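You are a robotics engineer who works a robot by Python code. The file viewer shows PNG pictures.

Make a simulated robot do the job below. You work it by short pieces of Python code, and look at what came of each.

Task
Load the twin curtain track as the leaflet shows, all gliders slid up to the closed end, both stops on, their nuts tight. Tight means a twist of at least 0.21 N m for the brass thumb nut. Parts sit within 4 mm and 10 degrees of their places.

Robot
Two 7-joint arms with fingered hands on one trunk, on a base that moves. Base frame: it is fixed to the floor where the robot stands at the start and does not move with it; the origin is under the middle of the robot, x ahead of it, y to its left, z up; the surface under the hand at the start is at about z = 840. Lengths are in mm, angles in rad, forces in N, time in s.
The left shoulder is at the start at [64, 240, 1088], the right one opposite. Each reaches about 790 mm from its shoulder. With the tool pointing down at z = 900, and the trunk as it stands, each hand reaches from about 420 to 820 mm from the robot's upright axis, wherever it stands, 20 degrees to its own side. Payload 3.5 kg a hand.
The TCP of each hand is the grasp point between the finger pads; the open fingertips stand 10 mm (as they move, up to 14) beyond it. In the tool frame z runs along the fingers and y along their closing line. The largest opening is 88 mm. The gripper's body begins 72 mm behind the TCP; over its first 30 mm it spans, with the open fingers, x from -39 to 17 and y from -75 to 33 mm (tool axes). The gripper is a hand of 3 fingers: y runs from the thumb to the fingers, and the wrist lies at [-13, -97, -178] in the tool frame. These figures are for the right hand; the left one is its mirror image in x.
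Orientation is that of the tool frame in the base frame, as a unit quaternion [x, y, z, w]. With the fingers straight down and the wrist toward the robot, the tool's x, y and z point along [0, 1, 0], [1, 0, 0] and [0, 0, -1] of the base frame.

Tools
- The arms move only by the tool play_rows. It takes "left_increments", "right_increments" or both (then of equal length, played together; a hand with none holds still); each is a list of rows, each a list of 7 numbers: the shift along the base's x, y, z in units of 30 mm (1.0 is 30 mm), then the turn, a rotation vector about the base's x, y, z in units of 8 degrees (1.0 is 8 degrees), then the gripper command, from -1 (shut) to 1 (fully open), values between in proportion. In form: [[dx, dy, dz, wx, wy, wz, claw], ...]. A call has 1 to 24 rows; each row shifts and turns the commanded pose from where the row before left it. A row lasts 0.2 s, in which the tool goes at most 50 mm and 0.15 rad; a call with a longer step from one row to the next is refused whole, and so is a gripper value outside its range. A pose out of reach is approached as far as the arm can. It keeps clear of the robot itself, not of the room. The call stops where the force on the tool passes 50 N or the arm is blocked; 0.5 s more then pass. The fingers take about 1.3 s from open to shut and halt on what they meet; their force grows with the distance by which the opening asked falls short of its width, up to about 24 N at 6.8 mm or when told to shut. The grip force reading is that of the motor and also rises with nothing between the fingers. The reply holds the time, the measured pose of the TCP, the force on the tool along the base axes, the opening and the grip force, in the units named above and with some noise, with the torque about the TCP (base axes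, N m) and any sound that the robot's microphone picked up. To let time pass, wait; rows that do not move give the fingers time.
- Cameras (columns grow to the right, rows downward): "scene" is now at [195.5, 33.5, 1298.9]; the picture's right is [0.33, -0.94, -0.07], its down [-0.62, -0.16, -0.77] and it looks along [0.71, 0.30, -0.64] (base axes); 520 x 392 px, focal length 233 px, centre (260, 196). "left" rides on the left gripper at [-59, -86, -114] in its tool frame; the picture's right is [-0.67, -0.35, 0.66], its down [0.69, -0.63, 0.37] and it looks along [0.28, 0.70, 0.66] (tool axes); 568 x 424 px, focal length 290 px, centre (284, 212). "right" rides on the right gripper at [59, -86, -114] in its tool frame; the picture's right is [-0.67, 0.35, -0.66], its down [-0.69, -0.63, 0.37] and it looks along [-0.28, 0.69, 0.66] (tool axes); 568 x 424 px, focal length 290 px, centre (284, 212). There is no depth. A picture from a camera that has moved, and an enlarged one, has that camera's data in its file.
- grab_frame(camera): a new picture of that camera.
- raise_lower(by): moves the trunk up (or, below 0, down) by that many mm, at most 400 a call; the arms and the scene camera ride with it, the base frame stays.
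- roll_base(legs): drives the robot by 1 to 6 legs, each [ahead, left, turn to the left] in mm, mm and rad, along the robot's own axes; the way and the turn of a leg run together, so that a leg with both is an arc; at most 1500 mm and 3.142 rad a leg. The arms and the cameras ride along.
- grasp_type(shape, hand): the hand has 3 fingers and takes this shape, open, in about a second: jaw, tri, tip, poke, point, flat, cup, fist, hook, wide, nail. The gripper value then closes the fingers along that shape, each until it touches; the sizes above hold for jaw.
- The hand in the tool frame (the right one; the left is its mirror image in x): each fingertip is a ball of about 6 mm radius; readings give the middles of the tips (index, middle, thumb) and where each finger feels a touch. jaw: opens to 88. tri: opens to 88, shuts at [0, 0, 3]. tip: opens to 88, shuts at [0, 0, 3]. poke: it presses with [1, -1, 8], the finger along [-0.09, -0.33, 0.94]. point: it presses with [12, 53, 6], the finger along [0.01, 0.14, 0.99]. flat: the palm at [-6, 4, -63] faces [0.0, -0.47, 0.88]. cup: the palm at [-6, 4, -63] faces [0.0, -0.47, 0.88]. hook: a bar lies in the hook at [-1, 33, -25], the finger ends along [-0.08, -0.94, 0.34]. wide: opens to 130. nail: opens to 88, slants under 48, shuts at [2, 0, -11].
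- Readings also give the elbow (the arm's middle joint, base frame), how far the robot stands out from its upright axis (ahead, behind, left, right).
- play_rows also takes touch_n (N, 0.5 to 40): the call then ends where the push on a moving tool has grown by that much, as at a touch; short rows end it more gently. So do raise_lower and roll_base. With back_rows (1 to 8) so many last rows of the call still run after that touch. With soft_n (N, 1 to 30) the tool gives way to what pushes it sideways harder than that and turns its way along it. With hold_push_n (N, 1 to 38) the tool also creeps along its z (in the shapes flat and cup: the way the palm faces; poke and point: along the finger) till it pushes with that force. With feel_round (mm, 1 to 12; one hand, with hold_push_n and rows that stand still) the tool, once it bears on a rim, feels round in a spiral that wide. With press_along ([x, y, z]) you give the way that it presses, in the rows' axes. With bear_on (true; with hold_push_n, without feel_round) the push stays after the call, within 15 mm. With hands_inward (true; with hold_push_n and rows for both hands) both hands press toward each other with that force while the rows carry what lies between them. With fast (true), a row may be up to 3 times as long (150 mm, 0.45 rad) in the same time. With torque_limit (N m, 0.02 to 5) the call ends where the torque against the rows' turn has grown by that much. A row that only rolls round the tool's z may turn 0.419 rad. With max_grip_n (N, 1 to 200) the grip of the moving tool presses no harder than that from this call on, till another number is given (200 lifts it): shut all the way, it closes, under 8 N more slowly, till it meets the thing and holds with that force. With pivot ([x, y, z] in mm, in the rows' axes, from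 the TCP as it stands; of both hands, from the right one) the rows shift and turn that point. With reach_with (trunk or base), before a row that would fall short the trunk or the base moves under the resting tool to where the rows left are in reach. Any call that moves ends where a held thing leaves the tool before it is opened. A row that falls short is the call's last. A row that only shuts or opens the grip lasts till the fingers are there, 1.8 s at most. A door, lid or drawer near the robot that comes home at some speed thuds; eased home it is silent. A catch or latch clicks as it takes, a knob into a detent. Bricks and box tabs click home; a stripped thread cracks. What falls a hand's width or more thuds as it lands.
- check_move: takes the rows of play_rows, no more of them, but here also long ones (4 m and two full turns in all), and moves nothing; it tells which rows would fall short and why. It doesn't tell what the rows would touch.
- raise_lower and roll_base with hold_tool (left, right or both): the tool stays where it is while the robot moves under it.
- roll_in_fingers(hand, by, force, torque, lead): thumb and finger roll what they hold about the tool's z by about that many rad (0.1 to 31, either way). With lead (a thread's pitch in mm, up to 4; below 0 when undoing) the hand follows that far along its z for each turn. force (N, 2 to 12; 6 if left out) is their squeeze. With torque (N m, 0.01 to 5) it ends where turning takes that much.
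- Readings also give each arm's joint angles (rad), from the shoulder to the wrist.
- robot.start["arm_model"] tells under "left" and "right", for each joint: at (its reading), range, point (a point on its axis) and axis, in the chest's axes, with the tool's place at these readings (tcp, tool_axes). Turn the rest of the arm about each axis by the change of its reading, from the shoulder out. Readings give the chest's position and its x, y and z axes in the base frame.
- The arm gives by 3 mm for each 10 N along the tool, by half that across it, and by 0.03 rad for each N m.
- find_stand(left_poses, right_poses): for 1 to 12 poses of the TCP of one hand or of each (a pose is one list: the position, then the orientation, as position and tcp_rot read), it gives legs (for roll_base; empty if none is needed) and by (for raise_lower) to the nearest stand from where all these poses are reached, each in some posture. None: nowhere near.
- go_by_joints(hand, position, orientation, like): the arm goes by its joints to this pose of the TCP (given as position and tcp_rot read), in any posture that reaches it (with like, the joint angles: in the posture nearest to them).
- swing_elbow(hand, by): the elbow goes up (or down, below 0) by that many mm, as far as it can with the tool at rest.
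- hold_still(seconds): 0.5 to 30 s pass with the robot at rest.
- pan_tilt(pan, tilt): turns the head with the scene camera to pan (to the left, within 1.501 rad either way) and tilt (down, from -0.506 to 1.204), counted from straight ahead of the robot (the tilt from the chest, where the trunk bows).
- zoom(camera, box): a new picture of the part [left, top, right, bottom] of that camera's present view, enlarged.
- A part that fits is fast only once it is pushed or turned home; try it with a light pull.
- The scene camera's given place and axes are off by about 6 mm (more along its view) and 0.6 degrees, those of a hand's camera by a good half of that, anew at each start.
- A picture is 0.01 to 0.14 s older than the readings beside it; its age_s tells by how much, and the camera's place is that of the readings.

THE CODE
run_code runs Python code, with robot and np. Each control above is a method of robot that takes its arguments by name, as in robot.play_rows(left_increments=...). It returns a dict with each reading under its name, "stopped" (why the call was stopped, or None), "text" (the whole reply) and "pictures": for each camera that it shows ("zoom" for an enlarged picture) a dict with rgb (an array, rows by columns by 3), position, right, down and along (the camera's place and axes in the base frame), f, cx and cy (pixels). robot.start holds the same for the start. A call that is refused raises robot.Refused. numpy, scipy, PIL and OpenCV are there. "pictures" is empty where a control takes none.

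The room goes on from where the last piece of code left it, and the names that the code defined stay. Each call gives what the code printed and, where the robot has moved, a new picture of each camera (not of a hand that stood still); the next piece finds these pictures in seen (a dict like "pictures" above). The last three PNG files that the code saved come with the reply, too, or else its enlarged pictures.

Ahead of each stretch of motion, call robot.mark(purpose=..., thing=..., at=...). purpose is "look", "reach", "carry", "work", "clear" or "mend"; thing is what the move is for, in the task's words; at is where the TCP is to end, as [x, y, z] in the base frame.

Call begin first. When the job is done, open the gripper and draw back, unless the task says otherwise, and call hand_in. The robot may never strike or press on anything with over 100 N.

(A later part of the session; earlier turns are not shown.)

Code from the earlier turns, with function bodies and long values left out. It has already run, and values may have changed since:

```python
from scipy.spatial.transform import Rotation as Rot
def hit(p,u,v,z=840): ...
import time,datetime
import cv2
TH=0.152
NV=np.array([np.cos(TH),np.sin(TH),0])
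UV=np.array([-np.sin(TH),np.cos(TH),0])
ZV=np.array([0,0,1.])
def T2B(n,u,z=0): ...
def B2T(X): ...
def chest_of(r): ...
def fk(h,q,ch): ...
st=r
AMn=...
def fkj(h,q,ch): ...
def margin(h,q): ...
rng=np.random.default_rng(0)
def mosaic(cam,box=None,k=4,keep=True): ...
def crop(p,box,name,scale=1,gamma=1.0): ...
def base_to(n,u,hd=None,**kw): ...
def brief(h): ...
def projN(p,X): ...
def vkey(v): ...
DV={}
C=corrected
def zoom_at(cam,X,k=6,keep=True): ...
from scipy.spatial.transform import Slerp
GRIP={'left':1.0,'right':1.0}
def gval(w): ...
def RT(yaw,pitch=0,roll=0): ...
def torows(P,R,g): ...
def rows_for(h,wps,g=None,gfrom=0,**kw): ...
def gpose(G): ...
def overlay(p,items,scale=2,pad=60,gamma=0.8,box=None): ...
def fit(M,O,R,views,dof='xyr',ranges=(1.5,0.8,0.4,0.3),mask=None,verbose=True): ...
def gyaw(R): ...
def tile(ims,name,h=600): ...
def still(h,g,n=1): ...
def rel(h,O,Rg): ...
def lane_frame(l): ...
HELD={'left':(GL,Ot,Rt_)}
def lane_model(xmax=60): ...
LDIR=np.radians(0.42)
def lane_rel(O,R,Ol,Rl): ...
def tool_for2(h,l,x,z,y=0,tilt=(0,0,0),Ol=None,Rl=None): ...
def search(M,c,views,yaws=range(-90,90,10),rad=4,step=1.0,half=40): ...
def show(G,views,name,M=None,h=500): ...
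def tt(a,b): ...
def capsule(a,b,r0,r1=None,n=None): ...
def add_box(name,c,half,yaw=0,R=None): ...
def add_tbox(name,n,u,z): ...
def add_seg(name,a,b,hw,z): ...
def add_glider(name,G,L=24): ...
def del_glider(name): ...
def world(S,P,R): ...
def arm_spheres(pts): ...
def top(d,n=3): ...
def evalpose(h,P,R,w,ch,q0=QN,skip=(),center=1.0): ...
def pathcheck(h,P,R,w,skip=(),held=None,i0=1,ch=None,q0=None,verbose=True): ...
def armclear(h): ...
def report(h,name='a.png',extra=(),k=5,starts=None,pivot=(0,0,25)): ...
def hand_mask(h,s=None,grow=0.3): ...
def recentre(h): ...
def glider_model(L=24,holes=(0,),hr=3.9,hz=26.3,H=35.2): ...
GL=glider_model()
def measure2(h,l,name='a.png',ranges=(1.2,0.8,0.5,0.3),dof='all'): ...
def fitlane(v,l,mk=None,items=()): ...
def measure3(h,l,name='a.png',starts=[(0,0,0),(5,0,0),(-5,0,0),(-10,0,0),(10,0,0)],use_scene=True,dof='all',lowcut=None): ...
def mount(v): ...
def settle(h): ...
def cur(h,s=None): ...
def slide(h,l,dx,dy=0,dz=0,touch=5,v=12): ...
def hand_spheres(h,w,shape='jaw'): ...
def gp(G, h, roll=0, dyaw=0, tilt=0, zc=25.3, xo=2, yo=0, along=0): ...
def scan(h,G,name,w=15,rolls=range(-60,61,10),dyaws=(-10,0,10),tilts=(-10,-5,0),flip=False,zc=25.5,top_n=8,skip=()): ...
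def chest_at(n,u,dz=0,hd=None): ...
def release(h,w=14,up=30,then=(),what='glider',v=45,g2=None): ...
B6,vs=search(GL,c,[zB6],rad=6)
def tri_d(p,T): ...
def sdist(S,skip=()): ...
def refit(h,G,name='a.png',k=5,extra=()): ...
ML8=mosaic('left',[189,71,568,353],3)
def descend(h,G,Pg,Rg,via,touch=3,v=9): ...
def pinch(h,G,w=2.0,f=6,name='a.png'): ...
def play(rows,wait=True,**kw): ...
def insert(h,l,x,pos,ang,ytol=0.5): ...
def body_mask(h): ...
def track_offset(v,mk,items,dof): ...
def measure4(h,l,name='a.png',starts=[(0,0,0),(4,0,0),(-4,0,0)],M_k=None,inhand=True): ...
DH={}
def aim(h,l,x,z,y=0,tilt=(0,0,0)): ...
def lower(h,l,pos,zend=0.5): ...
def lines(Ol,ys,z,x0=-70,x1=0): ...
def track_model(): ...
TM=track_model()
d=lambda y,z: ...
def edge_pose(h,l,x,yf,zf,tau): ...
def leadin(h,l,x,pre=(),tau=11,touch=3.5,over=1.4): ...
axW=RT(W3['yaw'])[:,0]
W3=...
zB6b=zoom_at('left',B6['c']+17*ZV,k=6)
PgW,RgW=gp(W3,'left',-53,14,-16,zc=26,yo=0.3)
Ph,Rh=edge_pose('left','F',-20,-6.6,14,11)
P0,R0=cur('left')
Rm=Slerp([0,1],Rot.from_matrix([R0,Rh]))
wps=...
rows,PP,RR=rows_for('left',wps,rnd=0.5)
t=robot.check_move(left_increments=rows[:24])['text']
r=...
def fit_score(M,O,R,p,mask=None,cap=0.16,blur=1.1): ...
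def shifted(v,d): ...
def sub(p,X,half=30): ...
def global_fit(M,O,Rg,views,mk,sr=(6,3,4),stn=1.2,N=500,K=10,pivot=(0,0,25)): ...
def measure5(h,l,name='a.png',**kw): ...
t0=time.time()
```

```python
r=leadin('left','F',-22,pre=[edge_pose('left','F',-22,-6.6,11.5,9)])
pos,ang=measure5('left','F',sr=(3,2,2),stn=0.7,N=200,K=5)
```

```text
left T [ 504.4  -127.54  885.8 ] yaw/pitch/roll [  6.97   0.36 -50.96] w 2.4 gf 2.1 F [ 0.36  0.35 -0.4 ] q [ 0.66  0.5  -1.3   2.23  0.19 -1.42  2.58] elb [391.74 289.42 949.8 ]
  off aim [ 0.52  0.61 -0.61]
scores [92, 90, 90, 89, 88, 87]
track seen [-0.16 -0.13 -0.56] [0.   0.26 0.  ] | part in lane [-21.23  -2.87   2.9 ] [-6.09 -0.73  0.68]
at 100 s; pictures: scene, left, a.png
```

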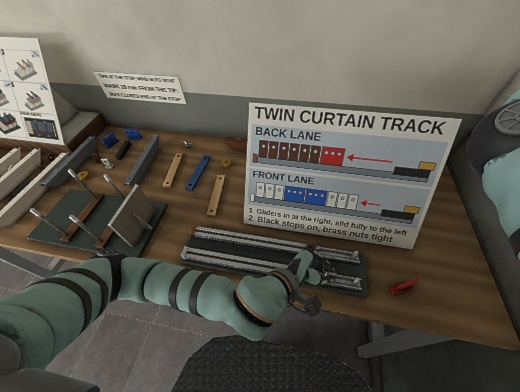

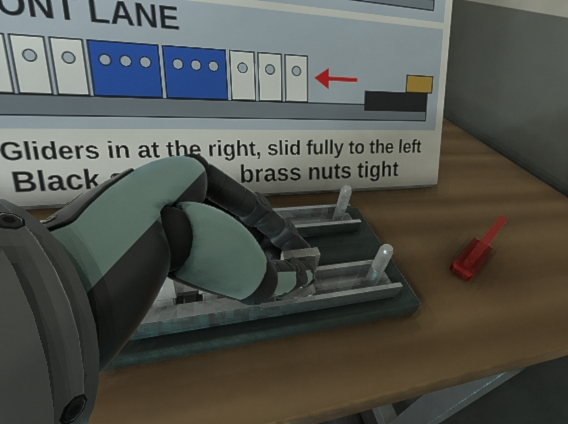

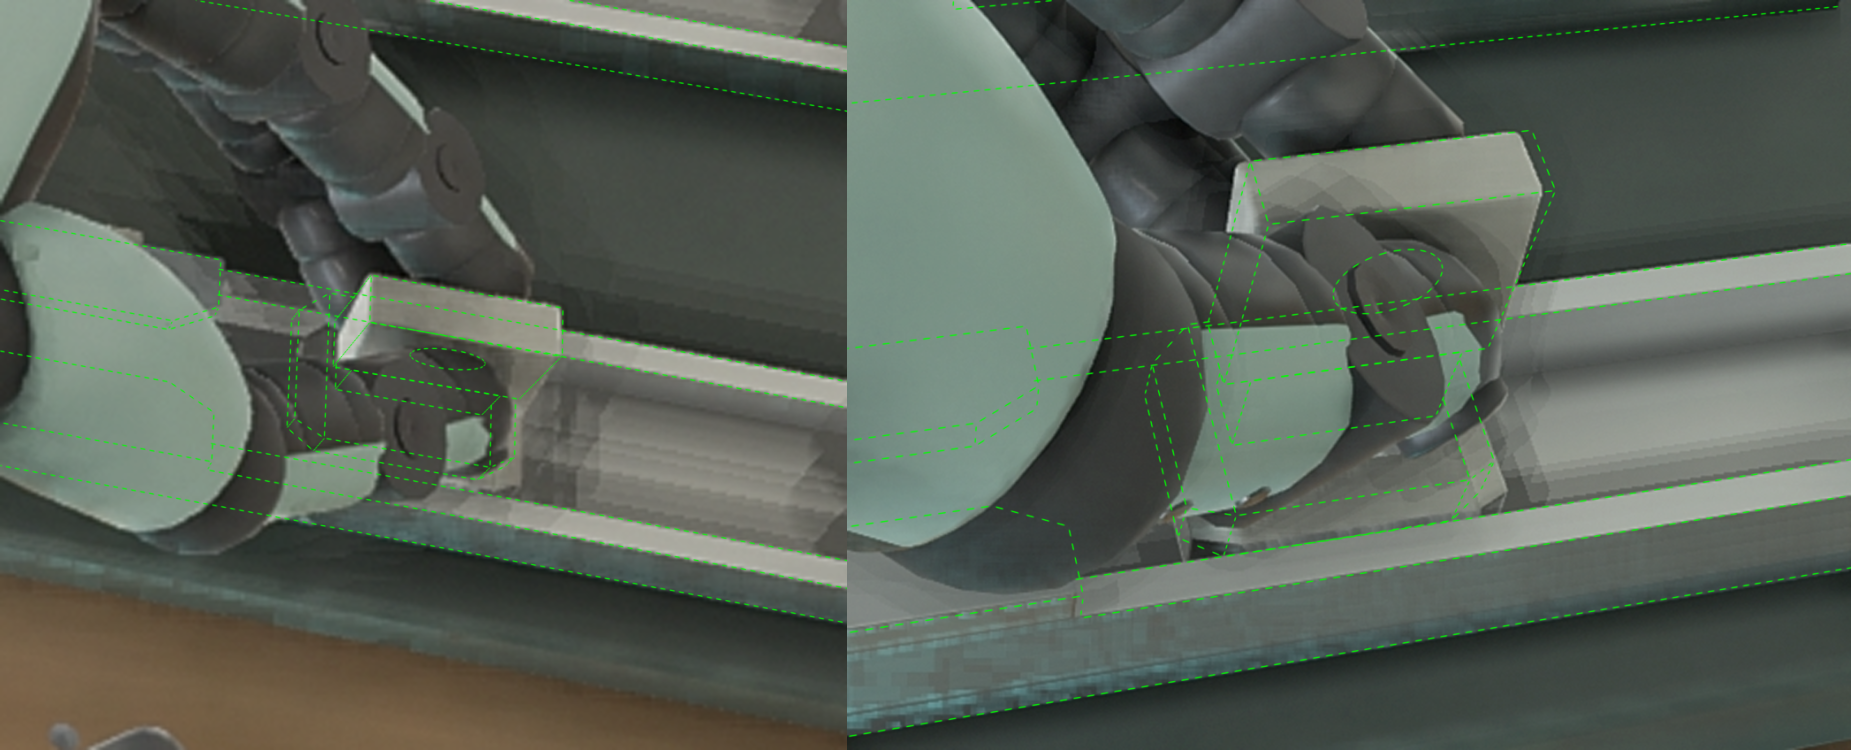

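```python
robot.mark(purpose='work',thing='white glider 3, slide into the front lane',at=(cur('left')[0]+46*UV).tolist())
r=slide('left','F',46,dy=-0.3);print(st['left_fingertips'],st.get('left_touch'))
P,R=cur('left');z=zoom_at('left',P-15*ZV,k=3);crop(z,[0,0,568,424],'a.png',2,0.7)
B6=dict(B6);O,R=fit(GL,*gpose(B6),[zB6b,sub(ML8,B6['c']+17*ZV)]);print('B6',B2T(O),gyaw(R));B6=dict(c=O,yaw=gyaw(R),M=GL)
print('wingnut',B2T(hit(C(ML8),925,455,852)))
```

```text
STOPPED: stopped in row 6 (left hand): the held thing left the tool; the commanded pose is now the measured one
left T [503.71 -85.86 885.7 ] yaw/pitch/roll [  6.97   0.53 -50.9 ] w 1.6 gf 0.1 F [0.62 0.11 0.7 ] q [ 0.63  0.65 -1.29  2.31  0.16 -1.33  2.57] elb [380.71 332.99 967.5 ]
[[-5.7, 6.0, 3.5], [9.3, 7.6, 2.6], [-0.3, -8.5, 3.3]] None
fit n 483 inliers 285 med 0.19
B6 [846.13 -74.68 841.  ] -6.210536089528235
wingnut [ 864.75 -137.78  852.  ]
at 102 s; pictures: scene, left, a.png
```

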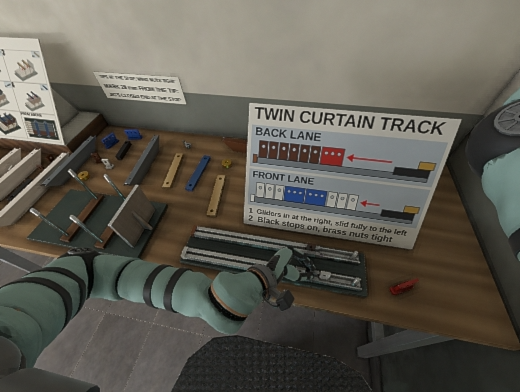

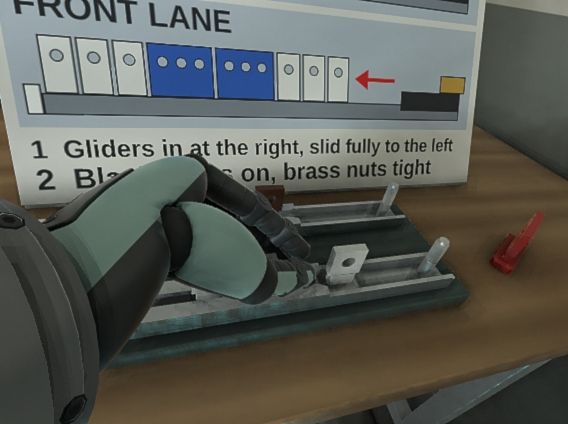

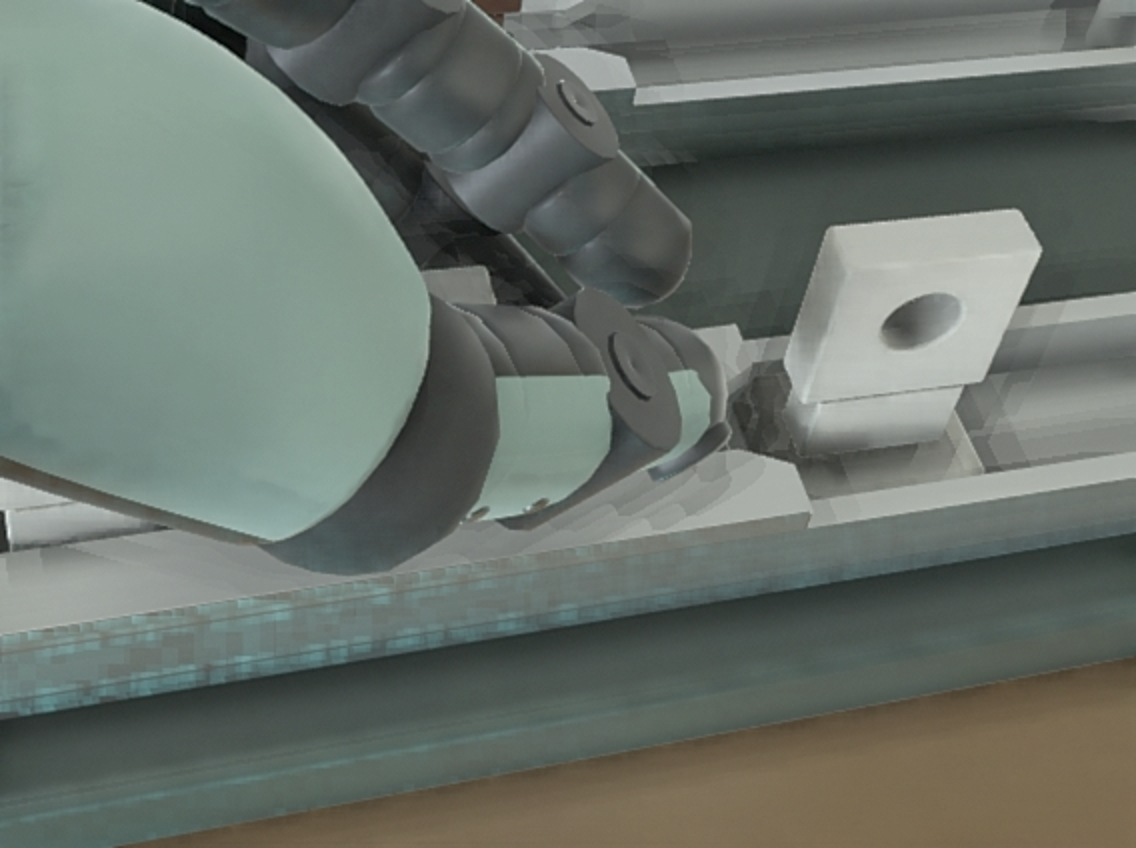

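```python
Ol,Rl=lane_frame('F');c=Ol-10*Rl[:,0]
G=dict(c=c,yaw=np.degrees(LDIR),M=GL);G,vs=search(GL,c,[z],yaws=[-3,0,3],rad=3,step=0.7,half=30);print(lane_rel(*gpose(G),Ol,Rl));show(G,vs,'b.png')
P0,R0=cur('left');Pg,Rg=gp(G,'left',-51,3,0,zc=25.3)
print(B2T(Pg-P0))
rows,PP,RR=rows_for('left',[(Pg,Rg)],v=9,g=gval(15));rows=still('left',gval(15))+rows
robot.mark(purpose='mend',thing='white glider 3, left at the lips',at=Pg.tolist())
r=play({'left':rows[:1]},wait=False);r=play({'left':rows[1:]},touch_n=3)
if not r['stopped']:
    pinch('left',G,w=0.6,f=7)
```

```text
fit n 295 inliers 233 med 0.1
(array([-11.52,   0.23,   0.  ]), array([ 0.  ,  0.  , -0.81]))
[  1.65 -32.06  -0.97]
left T [503.74 -85.66 885.7 ] yaw/pitch/roll [  6.97   0.53 -50.9 ] w 14.3 gf 0.1 F [0.02 0.81 0.1 ] q [ 0.63  0.65 -1.29  2.31  0.16 -1.33  2.57] elb [380.71 332.99 967.5 ]
left T [ 505.57 -118.62  884.4 ] yaw/pitch/roll [  2.87   0.23 -51.07] w 14.7 gf 0.0 F [-0.68  0.2  -0.3 ] q [ 0.69  0.58 -1.32  2.24  0.2  -1.29  2.54] elb [401.   311.57 963.8 ]
  off aim [ 0.21 -1.99 -0.49]
tips before [[5.1, 14.7, 30.6], [-4.7, 15.6, 20.1], [2.7, -12.1, 27.3]]
left T [ 505.68 -118.53  884.4 ] yaw/pitch/roll [  2.87   0.23 -51.07] w 0.0 gf 6.9 F [1.42 0.69 0.7 ] q [ 0.69  0.58 -1.32  2.24  0.2  -1.29  2.54] elb [403.42 308.88 971.5 ]
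  off aim [ 0.06  0.16 -0.06]
[[-5.7, 6.8, 3.5], [10.2, 6.0, 4.5], [0.4, -6.7, 2.9]] [[-5.4, 1.1, 2.6], [9.9, 2.1, 4.9], [-1.2, -3.6, 2.2]]
scores [43, 43, 38, 33, 32, 17, 15, 9, -6] shift in part frame [ 0.65 -0.11  2.72] rot [ 1.55 -0.65 -2.72]
tips in part frame [[5.3, 9.6, 28.2], [-4.0, 8.0, 15.3], [1.6, -4.2, 24.2]]
at 106 s; pictures: scene, left, b.png, a.png
```

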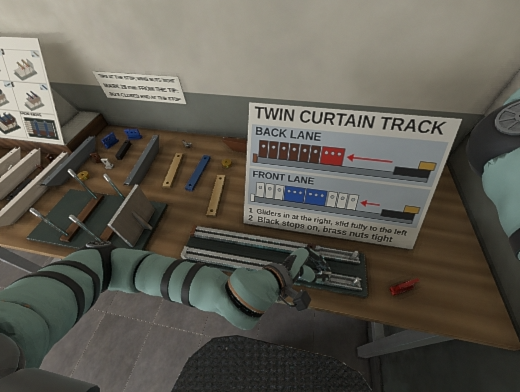

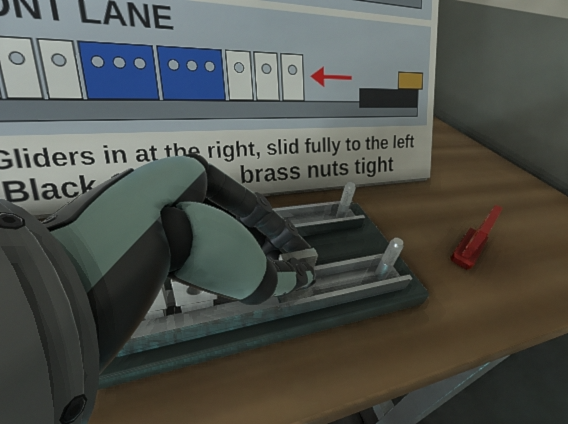

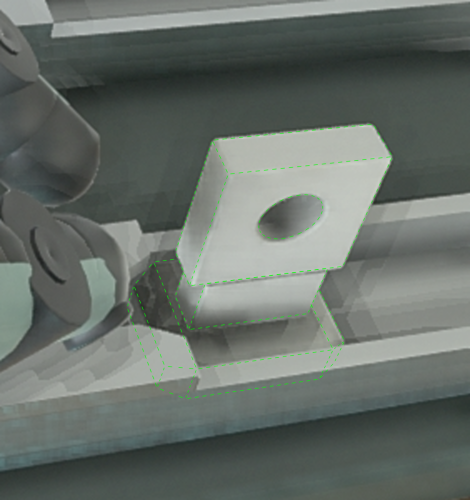

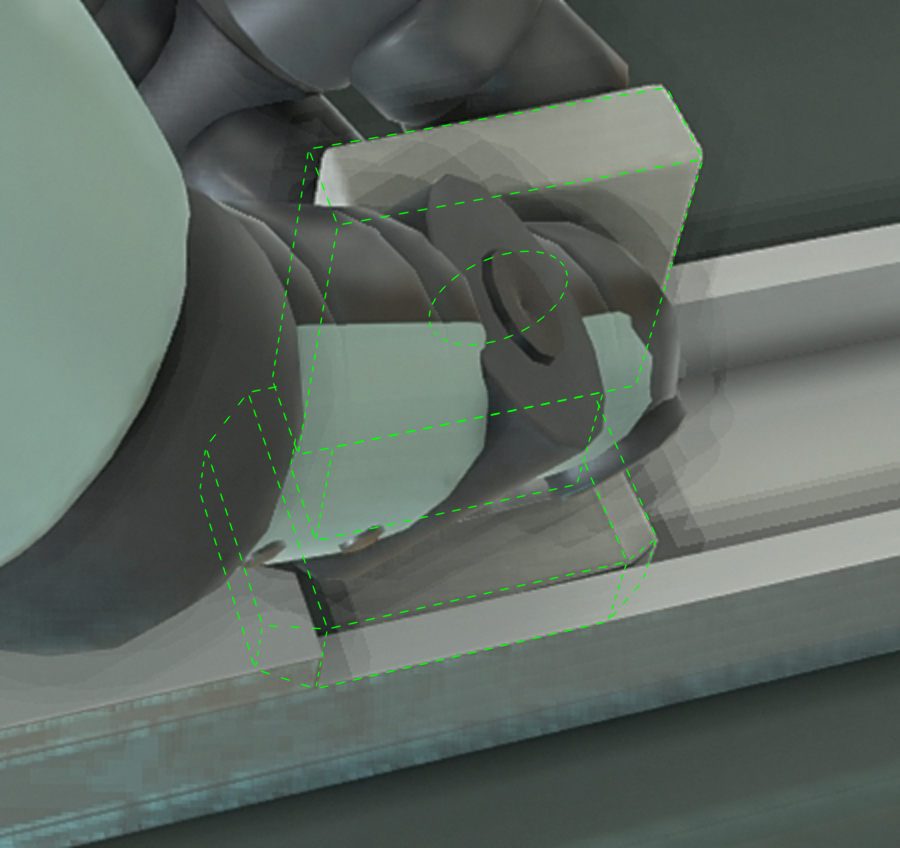

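```python
robot.mark(purpose='work',thing='white glider 3, slide into the front lane',at=(cur('left')[0]+33*UV).tolist())
r=slide('left','F',33,dz=-0.4,touch=4,v=9);print(st['left_fingertips'],st.get('left_touch'))
P,R=cur('left');z=zoom_at('left',P-15*ZV,k=3);crop(z,[0,0,568,424],'a.png',2,0.7)
```

```text
left T [504.16 -86.23 884.3 ] yaw/pitch/roll [  2.94   0.08 -51.08] w 0.0 gf 7.6 F [ 0.43 -0.47  1.7 ] q [ 0.68  0.7  -1.32  2.3   0.16 -1.22  2.54] elb [393.99 344.41 984.7 ]
  off aim [ 0.27  0.09 -0.25]
[[-5.7, 6.8, 3.5], [9.0, 6.2, 3.9], [0.4, -5.3, 1.7]] [[-4.6, 2.1, 3.4], [9.3, 2.2, 4.2], [-1.2, -3.5, 1.6]]
at 108 s; pictures: scene, left, a.png
```

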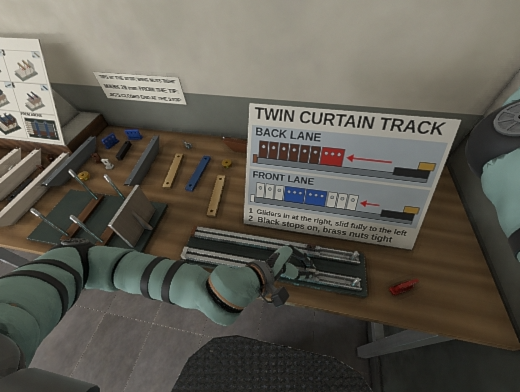

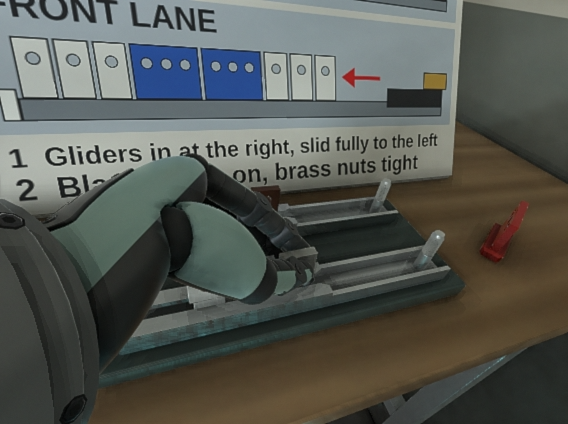

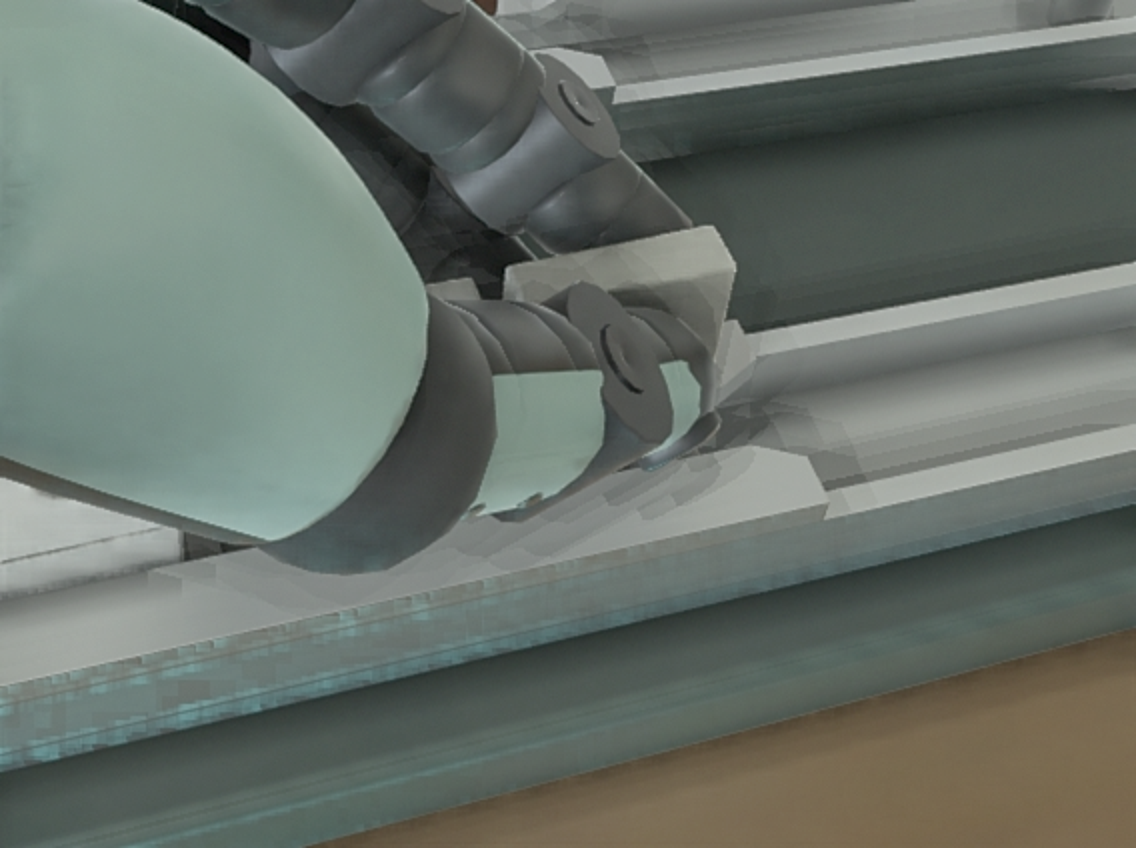

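```python
add_glider('B6',B6);add_tbox('wing',(848,882),(-158,-118),(841,868))
S=hand_spheres('left',18);axB6=RT(B6['yaw'])[:,0];out=[]
for ro in range(-80,1,5):
    for dy in range(-35,6,5):
        for ti in(-5,0,5,10,15):
            P_,R_=gp(B6,'left',ro,dy,ti,zc=25.5)
            d=sdist(world(S,P_,R_),('B6','B6_foot'));d['table']+=8
            out.append((min(d.values()),ro,dy,ti,top(d,3),B2T(P_+R_@np.array([12.7,-97,-178])).round(0)))
for lim in(5,10,15,20,25,35):
    print('misalign<=',lim)
    for o in sorted([o for o in out if np.hypot(o[2],o[3]+3)<=lim],key=lambda o:-o[0])[:3]:print('  ',*o[1:])
```

```text
misalign<= 5
   -70 0 -5 brownsect:-2 prop:2 leafbase:17 [765. 109. 910.]
   -70 0 0 brownsect:-4 prop:1 bluebar2:20 [769. 108. 918.]
   -75 0 -5 brownsect:-5 leafbase:6 prop:10 [767. 113. 894.]
misalign<= 10
   -60 -5 5 brownsect:5 prop:6 bluebar2:18 [791. 102. 956.]
   -55 -5 5 prop:3 brownsect:11 bluebar2:19 [790.  94. 970.]
   -50 -5 5 prop:3 brownsect:18 bluebar2:20 [790.  85. 983.]
misalign<= 15
   -50 -5 10 brownsect:17 prop:17 bluebar2:18 [800.  83. 990.]
   -45 -5 10 prop:17 bluebar2:19 table:20 [ 800.   73. 1002.]
   -40 -5 10 prop:16 bluebar2:20 table:20 [ 800.   61. 1013.]
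misalign<= 20
   -25 -5 15 bluebar2:21 table:21 leaflet:22 [ 812.   20. 1045.]
   -35 -15 10 bluebar2:20 table:21 prop:21 [ 822.   56. 1023.]
   -30 -5 15 bluebar2:20 table:20 leaflet:27 [ 813.   34. 1038.]
misalign<= 25
   -20 -10 15 bluebar2:21 table:21 prop:22 [ 818.    8. 1052.]
   -20 -15 15 bluebar2:21 table:21 prop:22 [ 826.   10. 1052.]
   -25 -5 15 bluebar2:21 table:21 leaflet:22 [ 812.   20. 1045.]
misalign<= 35
   -45 -30 0 bluebar2:22 table:23 prop:24 [849.  92. 987.]
   -35 -30 5 prop:22 table:22 bluebar2:23 [ 845.   65. 1016.]
   -30 -25 10 bluebar2:21 table:21 wing:23 [ 839.   46. 1032.]
at 108 s; pictures: none, as the robot has not moved
```

```python
def ik3(h,P,Rt,ch,q0,it=50):
    m=AMn[h];q=np.array(q0,float)
    for k in range(it):
        p,R,pts,J=fkj(h,q,ch);e=np.r_[P-p,200*Rot.from_matrix(Rt@R.T).as_rotvec()];ne=np.linalg.norm(e)
        if ne<0.3:break
        if ne>50:e*=50/ne
        q=np.clip(q+np.clip(J.T@np.linalg.solve(J@J.T+100*np.eye(6),e),-.2,.2),m['lo']+.02,m['hi']-.02)
    return q,ne,pts
def swivel(h,P,R,ch,q0,steps=14):
    q,e,pts=ik3(h,P,R,ch,q0,80)
    if e>1:return []
    out=[(q,pts)]
    for sgn in(1,-1):
        qq=q.copy();nv=None;side=[]
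        for i in range(steps):
            J=fkj(h,qq,ch)[3];n_=np.linalg.svd(J)[2][-1]
            if nv is None:n_=n_*sgn*np.sign(n_[2])
            elif n_@nv<0:n_=-n_
            nv=n_;qq,e,pts=ik3(h,P,R,ch,qq+0.25*n_,20)
            if e>1 or margin(h,qq)<0.05:break
            side.append((qq.copy(),pts))
        out=out+side if sgn==1 else side[::-1]+out
    return out
qB=np.array([1.2,0.6,-1.4,0.9,0.2,0.48,1.9])
for c in[(-45,-15,5),(-48,-10,8),(-48,-20,3)]:
    P_,R_=gp(B6,'left',*c,zc=25.5)
    print(c,[top(sdist(world(S,P_+a*axB6+z*ZV,R_),('B6','B6_foot','table')),2) for a,z in[(0,0),(15,28),(60,45),(120,55)]])
    for n0,u0,hd in[(215,60,0),(215,140,0),(200,60,-0.25),(200,140,-0.25),(190,100,-0.45),(190,200,-0.45),(210,220,-0.3)]:
        sw=swivel('left',P_,R_,chest_at(n0,u0,-70,TH+hd),qB)
        print('  ',n0,u0,hd,[(int(B2T(p[3])[2]),int(min(sdist(arm_spheres(p)).values()))) for q,p in sw[::3]])
```

```text
(-45, -15, 5) ['prop:14 bluebar2:20', 'prop:23 leaflet:24', 'leaflet:20 brownsect:25', 'leaflet:29 brownsect:30']
   215 60 0 []
   215 140 0 []
   200 60 -0.25 [(1167, -12), (1150, -2), (1131, 4)]
   200 140 -0.25 []
   190 100 -0.45 [(1193, -9), (1173, 3), (1157, 9)]
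   190 200 -0.45 [(1122, -2), (1114, 4)]
   210 220 -0.3 []
(-48, -10, 8) ['prop:17 bluebar2:18', 'leaflet:26 prop:26', 'leaflet:22 brownsect:23', 'brownsect:29 leaflet:30']
   215 60 0 []
   215 140 0 []
   200 60 -0.25 [(1172, -13), (1154, -2), (1137, 3)]
   200 140 -0.25 [(1098, -9)]
   190 100 -0.45 [(1194, -9), (1172, 3), (1158, 9)]
   190 200 -0.45 [(1134, -3)]
   210 220 -0.3 []
(-48, -20, 3) ['prop:17 bluebar2:20', 'prop:30 leaflet:32', 'brownsect:27 leaflet:27', 'brownsect:30 leaflet:44']
   215 60 0 []
   215 140 0 []
   200 60 -0.25 [(1143, 0), (1126, 12), (1104, 18), (1078, 21)]
   200 140 -0.25 []
   190 100 -0.45 [(1177, 0), (1157, 17), (1135, 25), (1111, 31)]
   190 200 -0.45 []
   210 220 -0.3 []
at 108 s; pictures: none, as the robot has not moved
```

```python
def chest_at(n,u,dz=0,hd=None):
    hd=TH if hd is None else hd;Rz=Rot.from_euler('z',hd).as_matrix()
    x=np.interp(dz,[-240,-160,-70,0,120],[68,40.4,10.7,-11.6,-45]);p=np.interp(dz,[-240,-160,-70,0,120],[0.31,0.2147,0.1047,0.045,0.0]);z=np.interp(dz,[-240,-160,-70,0,120],[1010,1091.6,1184.1,1255.6,1376])
    return T2B(n,u)+Rz@np.array([x,2.2,z]),Rz@Rot.from_euler('y',p).as_matrix()
t0=time.time()
for c in[(-50,-20,3),(-55,-18,3)]:
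    P_,R_=gp(B6,'left',*c,zc=25.5)
    print(c,[top(sdist(world(S,P_+a*axB6+z*ZV,R_),('B6','B6_foot','table')),2) for a,z in[(0,0),(15,28),(60,45),(120,55)]])
    for dz in(-70,-160):
      for n0,u0,hd in[(215,40,-0.15),(215,40,-0.35),(215,100,-0.35),(215,160,-0.35),(215,100,-0.55),(215,170,-0.55)]:
        sw=swivel('left',P_,R_,chest_at(n0,u0,dz,TH+hd),qB,10)
        print('  ',dz,n0,u0,hd,round(sw[0][0][3],2) if sw else '',[(int(B2T(p[3])[2]),int(min(sdist(arm_spheres(p)).values()))) for q,p in sw[::3]])
print(time.time()-t0)
```

```text
(-50, -20, 3) ['bluebar2:19 prop:20', 'prop:33 leaflet:34', 'brownsect:26 leaflet:30', 'brownsect:30 leaflet:49']
   -70 215 40 -0.15 0.55 [(1128, 0), (1113, 11), (1094, 18), (1072, 20), (1051, 17)]
   -70 215 40 -0.35 1.05 [(1185, 5), (1159, 24), (1134, 31), (1108, 36)]
   -70 215 100 -0.35 0.88 [(1165, 12), (1143, 27), (1121, 33)]
   -70 215 160 -0.35 0.56 [(1129, 15), (1116, 25), (1099, 31)]
   -70 215 100 -0.55 1.22 [(1197, 18), (1165, 36), (1145, 42), (1129, 45)]
   -70 215 170 -0.55 1.02 [(1183, 16), (1157, 35), (1138, 41), (1123, 45)]
   -160 215 40 -0.15 1.16 [(1159, 11), (1133, 27), (1107, 36)]
   -160 215 40 -0.35 1.45 [(1181, 20), (1150, 35), (1129, 42)]
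   -160 215 100 -0.35 1.34 [(1173, 23), (1144, 38), (1126, 44)]
   -160 215 160 -0.35 1.16 [(1164, 20), (1139, 37), (1121, 44)]
   -160 215 100 -0.55 1.58 [(1194, 26), (1153, 45), (1137, 50), (1130, 51)]
   -160 215 170 -0.55 1.43 [(1178, 33), (1140, 50), (1131, 51), (1128, 52)]
(-55, -18, 3) ['brownsect:12 bluebar2:17', 'brownsect:36 prop:36', 'brownsect:26 leaflet:34', 'brownsect:29 wall:50']
   -70 215 40 -0.15 0.55 [(1122, 4), (1109, 17), (1090, 24), (1069, 27), (1048, 25)]
   -70 215 40 -0.35 1.04 [(1180, 7), (1154, 30), (1126, 38), (1100, 43)]
   -70 215 100 -0.35 0.88 [(1159, 17), (1136, 34), (1112, 41), (1088, 45)]
   -70 215 160 -0.35 0.58 [(1125, 21), (1111, 32), (1093, 39), (1074, 42)]
   -70 215 100 -0.55 1.22 [(1193, 21), (1158, 43), (1131, 50), (1113, 54)]
   -70 215 170 -0.55 1.02 [(1177, 21), (1148, 43), (1124, 51), (1108, 54)]
   -160 215 40 -0.15 1.17 [(1155, 16), (1126, 35), (1098, 44)]
   -160 215 40 -0.35 1.46 [(1177, 26), (1139, 44), (1114, 51), (1095, 54)]
   -160 215 100 -0.35 1.35 [(1167, 31), (1130, 48), (1109, 54), (1094, 57)]
   -160 215 160 -0.35 1.18 [(1157, 29), (1125, 48), (1105, 55)]
   -160 215 100 -0.55 1.59 [(1183, 37), (1134, 56), (1113, 59), (1107, 60)]
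   -160 215 170 -0.55 1.46 [(1102, 62), (1102, 62), (1102, 62), (1100, 62), (1157, 48)]
0.9654896259307861
at 108 s; pictures: none, as the robot has not moved
```

```python
z=robot.zoom(camera='scene',box=[150,290,410,392])['pictures']['zoom'];z['cam']='scene'
crop(z,[0,0,520,392],'a.png',2,0.6);print(z['rgb'].shape,B2T(z['position']))
p=dict(seen['scene']);p['cam']='scene'
for zz in(250,600,900,1000):
    print(zz,[ (B2T(hit(C(p),*uv,zz))[:2]-[174,-48]).round(0).tolist() for uv in[(173,385),(190,355),(213,338),(270,340),(330,355),(370,378)]])
```

```text
(392, 520, 3) [ 303.12  -32.88 1381.8 ]
250 [[42.0, 369.0], [144.0, 342.0], [219.0, 270.0], [260.0, 34.0], [257.0, -209.0], [214.0, -357.0]]
600 [[70.0, 259.0], [141.0, 240.0], [193.0, 190.0], [221.0, 28.0], [219.0, -140.0], [189.0, -242.0]]
900 [[94.0, 165.0], [138.0, 153.0], [170.0, 122.0], [187.0, 22.0], [186.0, -81.0], [167.0, -144.0]]
1000 [[102.0, 133.0], [137.0, 124.0], [162.0, 99.0], [176.0, 20.0], [175.0, -61.0], [160.0, -111.0]]
at 108 s; pictures: a.png
```

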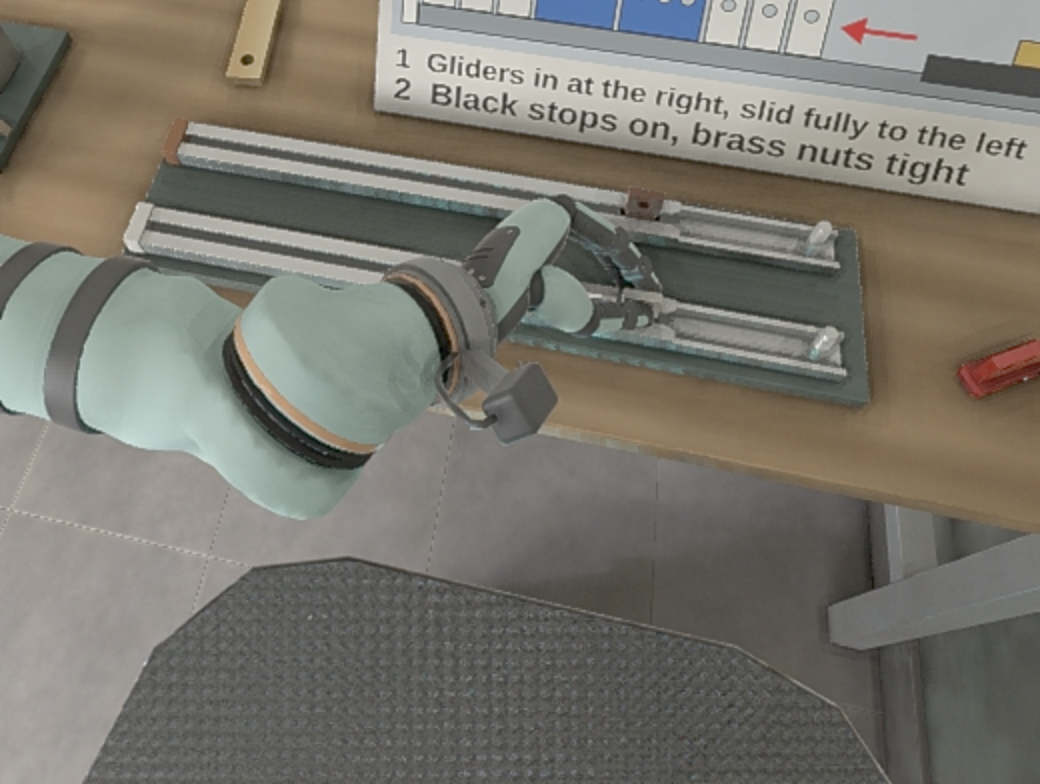

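```python
add_tbox('gF',(500,508),(-100,-20),(866,892))
PgB,RgB=gp(B6,'left',-52,-18,3,zc=25.5)
P0,R0=cur('left');PR,RR_=cur('right')
Rturn=Rot.from_euler('z',-0.45).as_matrix()
# where the left hand should be after the base has moved, brought back to the present stand
def unmove(Pw,Rw,n1,u1,hd1):
    x,y,h0=st['robot x, y, heading'];Rz=Rot.from_euler('z',h0-hd1).as_matrix()
    return np.array([x,y,0])+Rz@(Pw-T2B(n1,u1)),Rz@Rw
Pw,Rw=unmove(T2B(690,160,1010),RgB,198,95,TH-0.45);print(B2T(Pw))
rowsL,PP,RR=release('left',w=18,then=[(T2B(520,10,985),R0),(Pw,Rw)])
pathcheck('left',PP,RR,18,i0=4)
rowsR,PP2,RR2=rows_for('right',[(T2B(730,-260,1215),RR_)],n=len(rowsL))
pathcheck('right',PP2,RR2,88)
print(robot.check_move(left_increments=rowsL,right_increments=rowsR)['text'])
```

```text
[ 588.19  224.79 1010.  ]
12 rows | hand gF:18@4 gB:33@4 trackF:40@4 trackB:48@4 table:65@4 | arm jigplate:67@4 post0:81@5 | held  | margin 0.01 ik err 37.5
12 rows | hand sidewall:74@1 leaflet:101@12 wall:102@1 prop:155@12 studB:343@12 | arm sidewall:74@1 leaflet:179@1 | held  | margin 0.06 ik err 0.0
left hand would fall short: row 6, 7, 8, 9, 10, 11, 12 (row 6: the arm would meet the robot's body; short by 29.0 mm and 0.0 rad; another posture of the arm reaches the last pose; with reach_with the robot looks for a place from which the rows are in reach)
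left fingertips at the last pose, as now bent (base frame): [[553.0, 307.0, 1012.0], [551.0, 315.0, 1001.0], [540.0, 309.0, 1010.0]]
right fingertips at the last pose, as now bent (base frame): [[807.0, -133.0, 1214.0], [810.0, -147.0, 1213.0], [710.0, -153.0, 1215.0]]
at 108 s; pictures: scene
```

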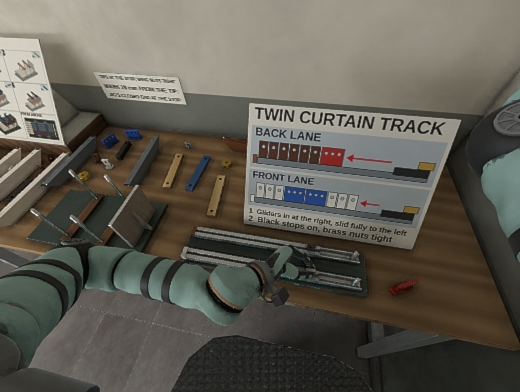

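```python
def basecheck(n1,u1,hd1,N=10):
    x,y,h0=st['robot x, y, heading'];b0=np.array([x,y,0]);b1=T2B(n1,u1)
    for h in('left','right'):
        P,R=cur(h);S=np.vstack([world(hand_spheres(h,max(st[h+'_width'],0)),P,R),arm_spheres(fk(h,st[h+'_joint angles'],chest_of(st))[2])])
        if HELD.get(h) is not None:
            M,Ot,Rt_=HELD[h];S=np.vstack([S,world(np.c_[M.P[::4]@Rt_.T+Ot,np.zeros(len(M.P[::4]))],P,R)])
        m={}
        for t in np.linspace(0,1,N+1):
            Rz=Rot.from_euler('z',t*(hd1-h0)).as_matrix();S2=np.c_[(S[:,:3]-b0)@Rz.T+b0+t*(b1-b0),S[:,3]]
            for k,v in sdist(S2).items():m[k]=min(m.get(k,1e9),v)
        print(h,'during base move:',top(m,4))
HELD['left']=None
Pw,Rw=unmove(T2B(715,175,1010),RgB,198,95,TH-0.45);print(B2T(Pw))
rowsL,PP,RR=release('left',w=18,then=[(T2B(570,-20,965),R0),(T2B(610,110,1005),Slerp([0,1],Rot.from_matrix([R0,Rw]))(0.5).as_matrix()),(Pw,Rw)])
pathcheck('left',PP,RR,18,i0=4)
rowsR,PP2,RR2=rows_for('right',[(T2B(730,-260,1215),RR_)],n=len(rowsL))
t=robot.check_move(left_increments=rowsL,right_increments=rowsR)['text'];print(t)
if t.startswith('every'):
    robot.mark(purpose='clear',thing='white glider 3',at=(P0+30*ZV).tolist())
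    r=play({'left':rowsL[:3]},wait=False)
    robot.mark(purpose='reach',thing='brown glider 2, deep behind the leaflet',at=PgB.tolist())
    rowsR,PP2,RR2=rows_for('right',[(T2B(730,-260,1215),RR_)],n=len(rowsL)-3)
    r=play({'left':rowsL[3:],'right':rowsR});basecheck(198,95,TH-0.45)
```

```text
[ 604.15  249.19 1010.  ]
13 rows | hand gF:18@4 gB:26@4 trackF:40@4 trackB:43@4 leaflet:57@8 | arm jigplate:49@5 post0:63@6 | held  | margin 0.13 ik err 0.0
every row is in reach
left fingertips at the last pose, as now bent (base frame): [[565.0, 334.0, 1012.0], [563.0, 341.0, 1001.0], [552.0, 336.0, 1010.0]]
right fingertips at the last pose, as now bent (base frame): [[806.0, -133.0, 1214.0], [809.0, -147.0, 1213.0], [709.0, -153.0, 1215.0]]
left T [504.93 -85.14 909.3 ] yaw/pitch/roll [  2.69  -0.14 -51.03] w 17.7 gf 0.0 F [-0.18  0.13 -0.7 ] q [ 0.7   0.71 -1.27  2.37  0.26 -1.29  2.52] elb [398.62 341.58 987.1 ]
left T [ 604.23  250.09 1009.3 ] yaw/pitch/roll [  1.45   2.71 -52.12] w 17.7 gf 0.1 F [-0.27 -0.46  0.7 ] q [ 2.1   1.8  -2.56  2.05  0.24  0.35  2.18] elb [ 289.32  467.48 1290.  ]
right T [ 727.98 -259.62 1217.7 ] yaw/pitch/roll [ 0.21 -0.07 -0.09] w 87.5 gf 0.0 F [0.11 0.08 0.6 ] q [ 1.62 -0.21  0.85  1.67  1.12  2.79  1.35] elb [ 507.7  -151.62 1164.6 ]
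  off aim [-1.15 -0.72 -0.33]
  off aim [-1.76  0.05  2.44]
left during base move: leaflet:67 jigplate:75 post1:92 post0:94
right during base move: leaflet:102 prop:157 sidewall:159 wall:168
at 114 s; pictures: scene, right, left
```

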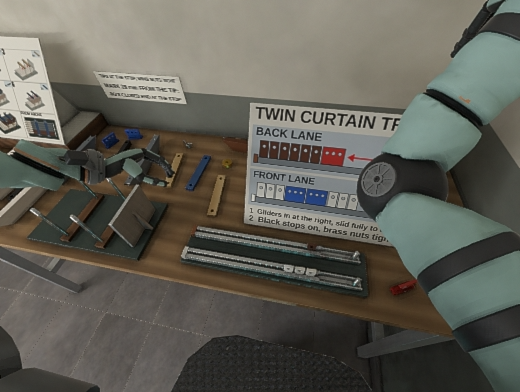

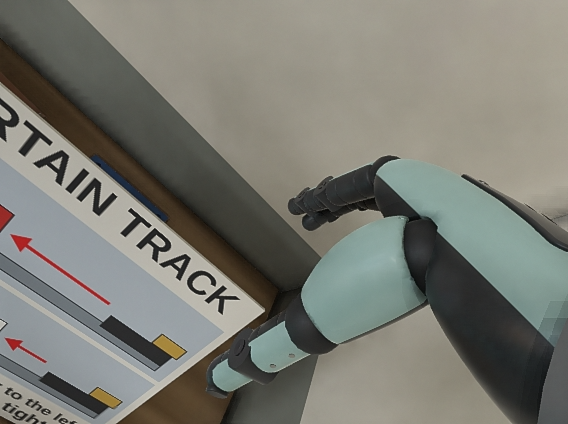

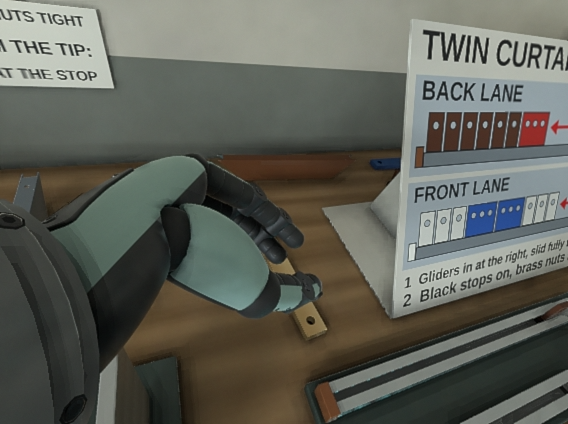

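```python
MR9=mosaic('right',[0,70,284,424],3)
r=base_to(198,95,TH-0.45);settle('left');settle('right');brief('left');armclear('left');armclear('right')
P0,R0=cur('left')
wps=[(T2B(830,140,965),RgB),(T2B(850,60,930),RgB),(PgB+70*axB6+48*ZV-6*NV,RgB,35),(PgB+18*axB6+29*ZV,RgB,25)]
rows,PP,RR=rows_for('left',wps,rnd=0.5)
pathcheck('left',PP,RR,18)
print(robot.check_move(left_increments=rows+torows(np.array([PP[-1],PgB]),RR[[-1,-1]],GRIP['left']))['text'])
```

```text
base [201.35  90.66] -0.296 out [617.0, 254.0, 591.0, 317.0]
left T [ 714.12  177.03 1010.12] yaw/pitch/roll [-24.34   2.82 -52.13] w 17.7 gf 0.0 F [ 0.05 -0.31 -0.4 ] q [ 2.1   1.8  -2.56  2.05  0.24  0.35  2.18] elb [ 525.24  511.06 1288.8 ]
arm post1:128 jigplate:130 post3:186 | hand leaflet:68 jigplate:128 post1:128 prop:150
arm sidewall:191 gF:226 studF:230 | hand leaflet:152 sidewall:160 prop:205 wall:298
10 rows | hand B6:14@10 leaflet:24@7 brownsect:25@8 prop:34@10 B6_foot:37@10 | arm leaflet:38@10 prop:85@10 | held  | margin 0.16 ik err 0.0
every row is in reach
left fingertips at the last pose, as now bent (base frame): [[863.0, 45.0, 871.0], [864.0, 54.0, 859.0], [834.0, 56.0, 868.0]]
at 116 s; pictures: scene, right, left, 536_zoom.png, 537_zoom.png, 538_zoom.png
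```

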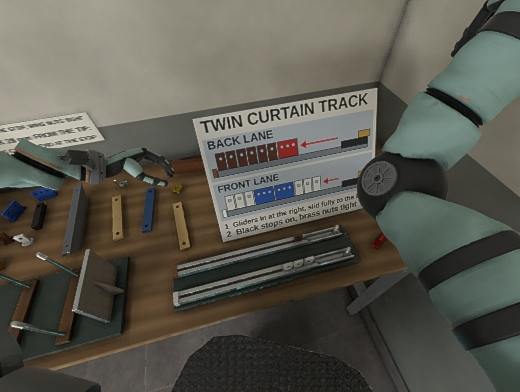

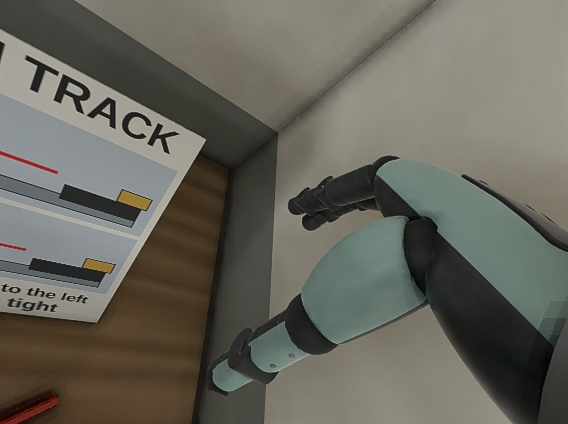

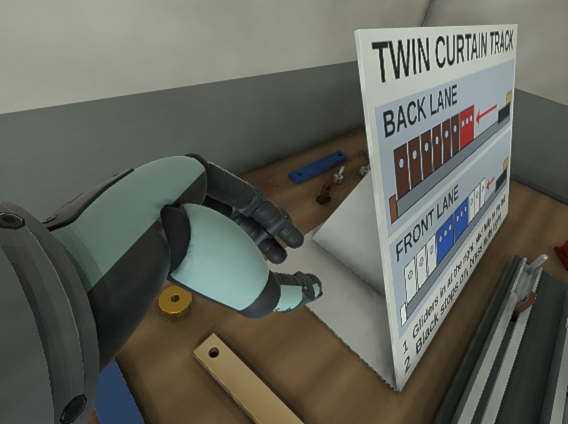

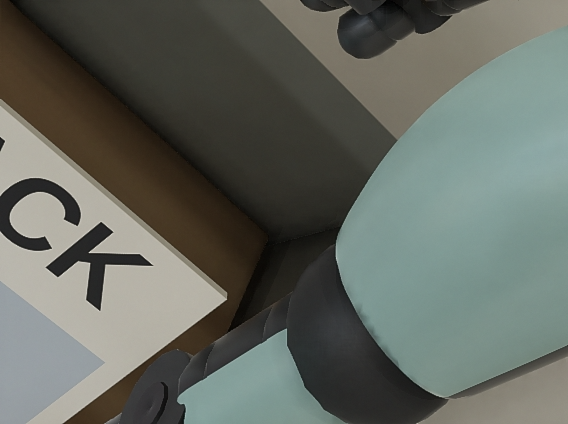

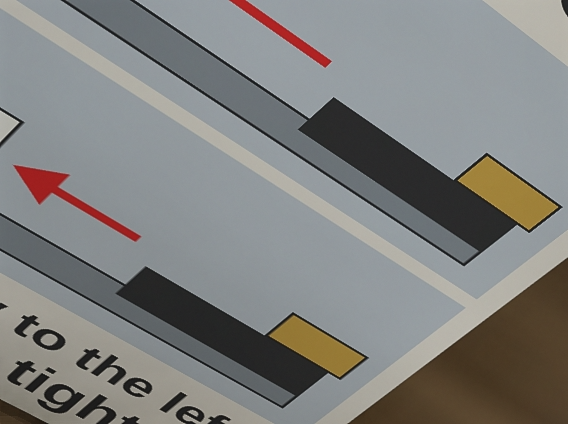

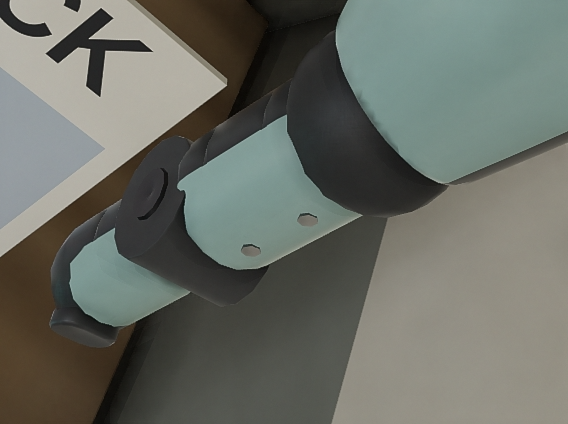

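```python
MR10=mosaic('right',[0,0,284,424],3);MS10=mosaic('scene',[130,65,390,326],4);ML10=mosaic('left',[284,0,568,424],3)
r=play({'left':rows[:6]});c=armclear('left')
pathcheck('left',PP[6:],RR[6:],18)
if c>45:
    r=play({'left':rows[6:8]});c=armclear('left');pathcheck('left',PP[8:],RR[8:],18)
    if c>30:
        r=play({'left':rows[8:]});armclear('left');B6=refit('left',B6)
```

```text
left T [850.66  39.96 924.8 ] yaw/pitch/roll [-24.4    3.01 -52.26] w 17.7 gf 0.1 F [ 0.84 -0.43 -0.1 ] q [ 1.52  1.1  -2.03  1.32  0.53  0.46  2.09] elb [ 648.53  355.   1208.  ]
  off aim [-1.01  0.86 -1.35]
arm wall:100 leaflet:104 brownsect:126 | hand brownsect:33 leaflet:41 prop:59 wall:62
4 rows | hand B6:14@4 leaflet:24@1 brownsect:25@2 prop:34@4 B6_foot:37@4 | arm leaflet:37@4 prop:85@4 | held  | margin 0.55 ik err 0.0
left T [849.47 -19.95 910.8 ] yaw/pitch/roll [-24.4    2.86 -52.06] w 17.7 gf 0.0 F [ 0.49 -0.08  0.  ] q [ 1.51  0.95 -1.99  1.22  0.57  0.38  2.13] elb [ 656.84  311.54 1189.1 ]
  off aim [ 0.45 -0.77  1.17]
arm leaflet:59 wall:100 brownsect:112 | hand leaflet:27 brownsect:28 B6:44 prop:46
2 rows | hand B6:14@2 leaflet:29@1 brownsect:33@1 prop:34@2 B6_foot:37@2 | arm leaflet:37@2 prop:85@2 | held  | margin 0.58 ik err 0.0
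left T [849.56 -56.39 899.4 ] yaw/pitch/roll [-24.36   2.77 -52.12] w 17.7 gf 0.0 F [-1.08  0.87  0.  ] q [ 1.49  0.83 -1.98  1.11  0.59  0.37  2.15] elb [ 657.95  282.43 1174.2 ]
  off aim [0.91 0.02 0.01]
arm leaflet:36 prop:85 brownsect:98 | hand B6:15 leaflet:35 prop:35 B6_foot:37
refit [24, 11, -1, -1, -3] [845.05 -71.64 841.  ] -5.6 moved [-1.08  3.04  0.  ]
at 119 s; pictures: scene, left, a.png
```

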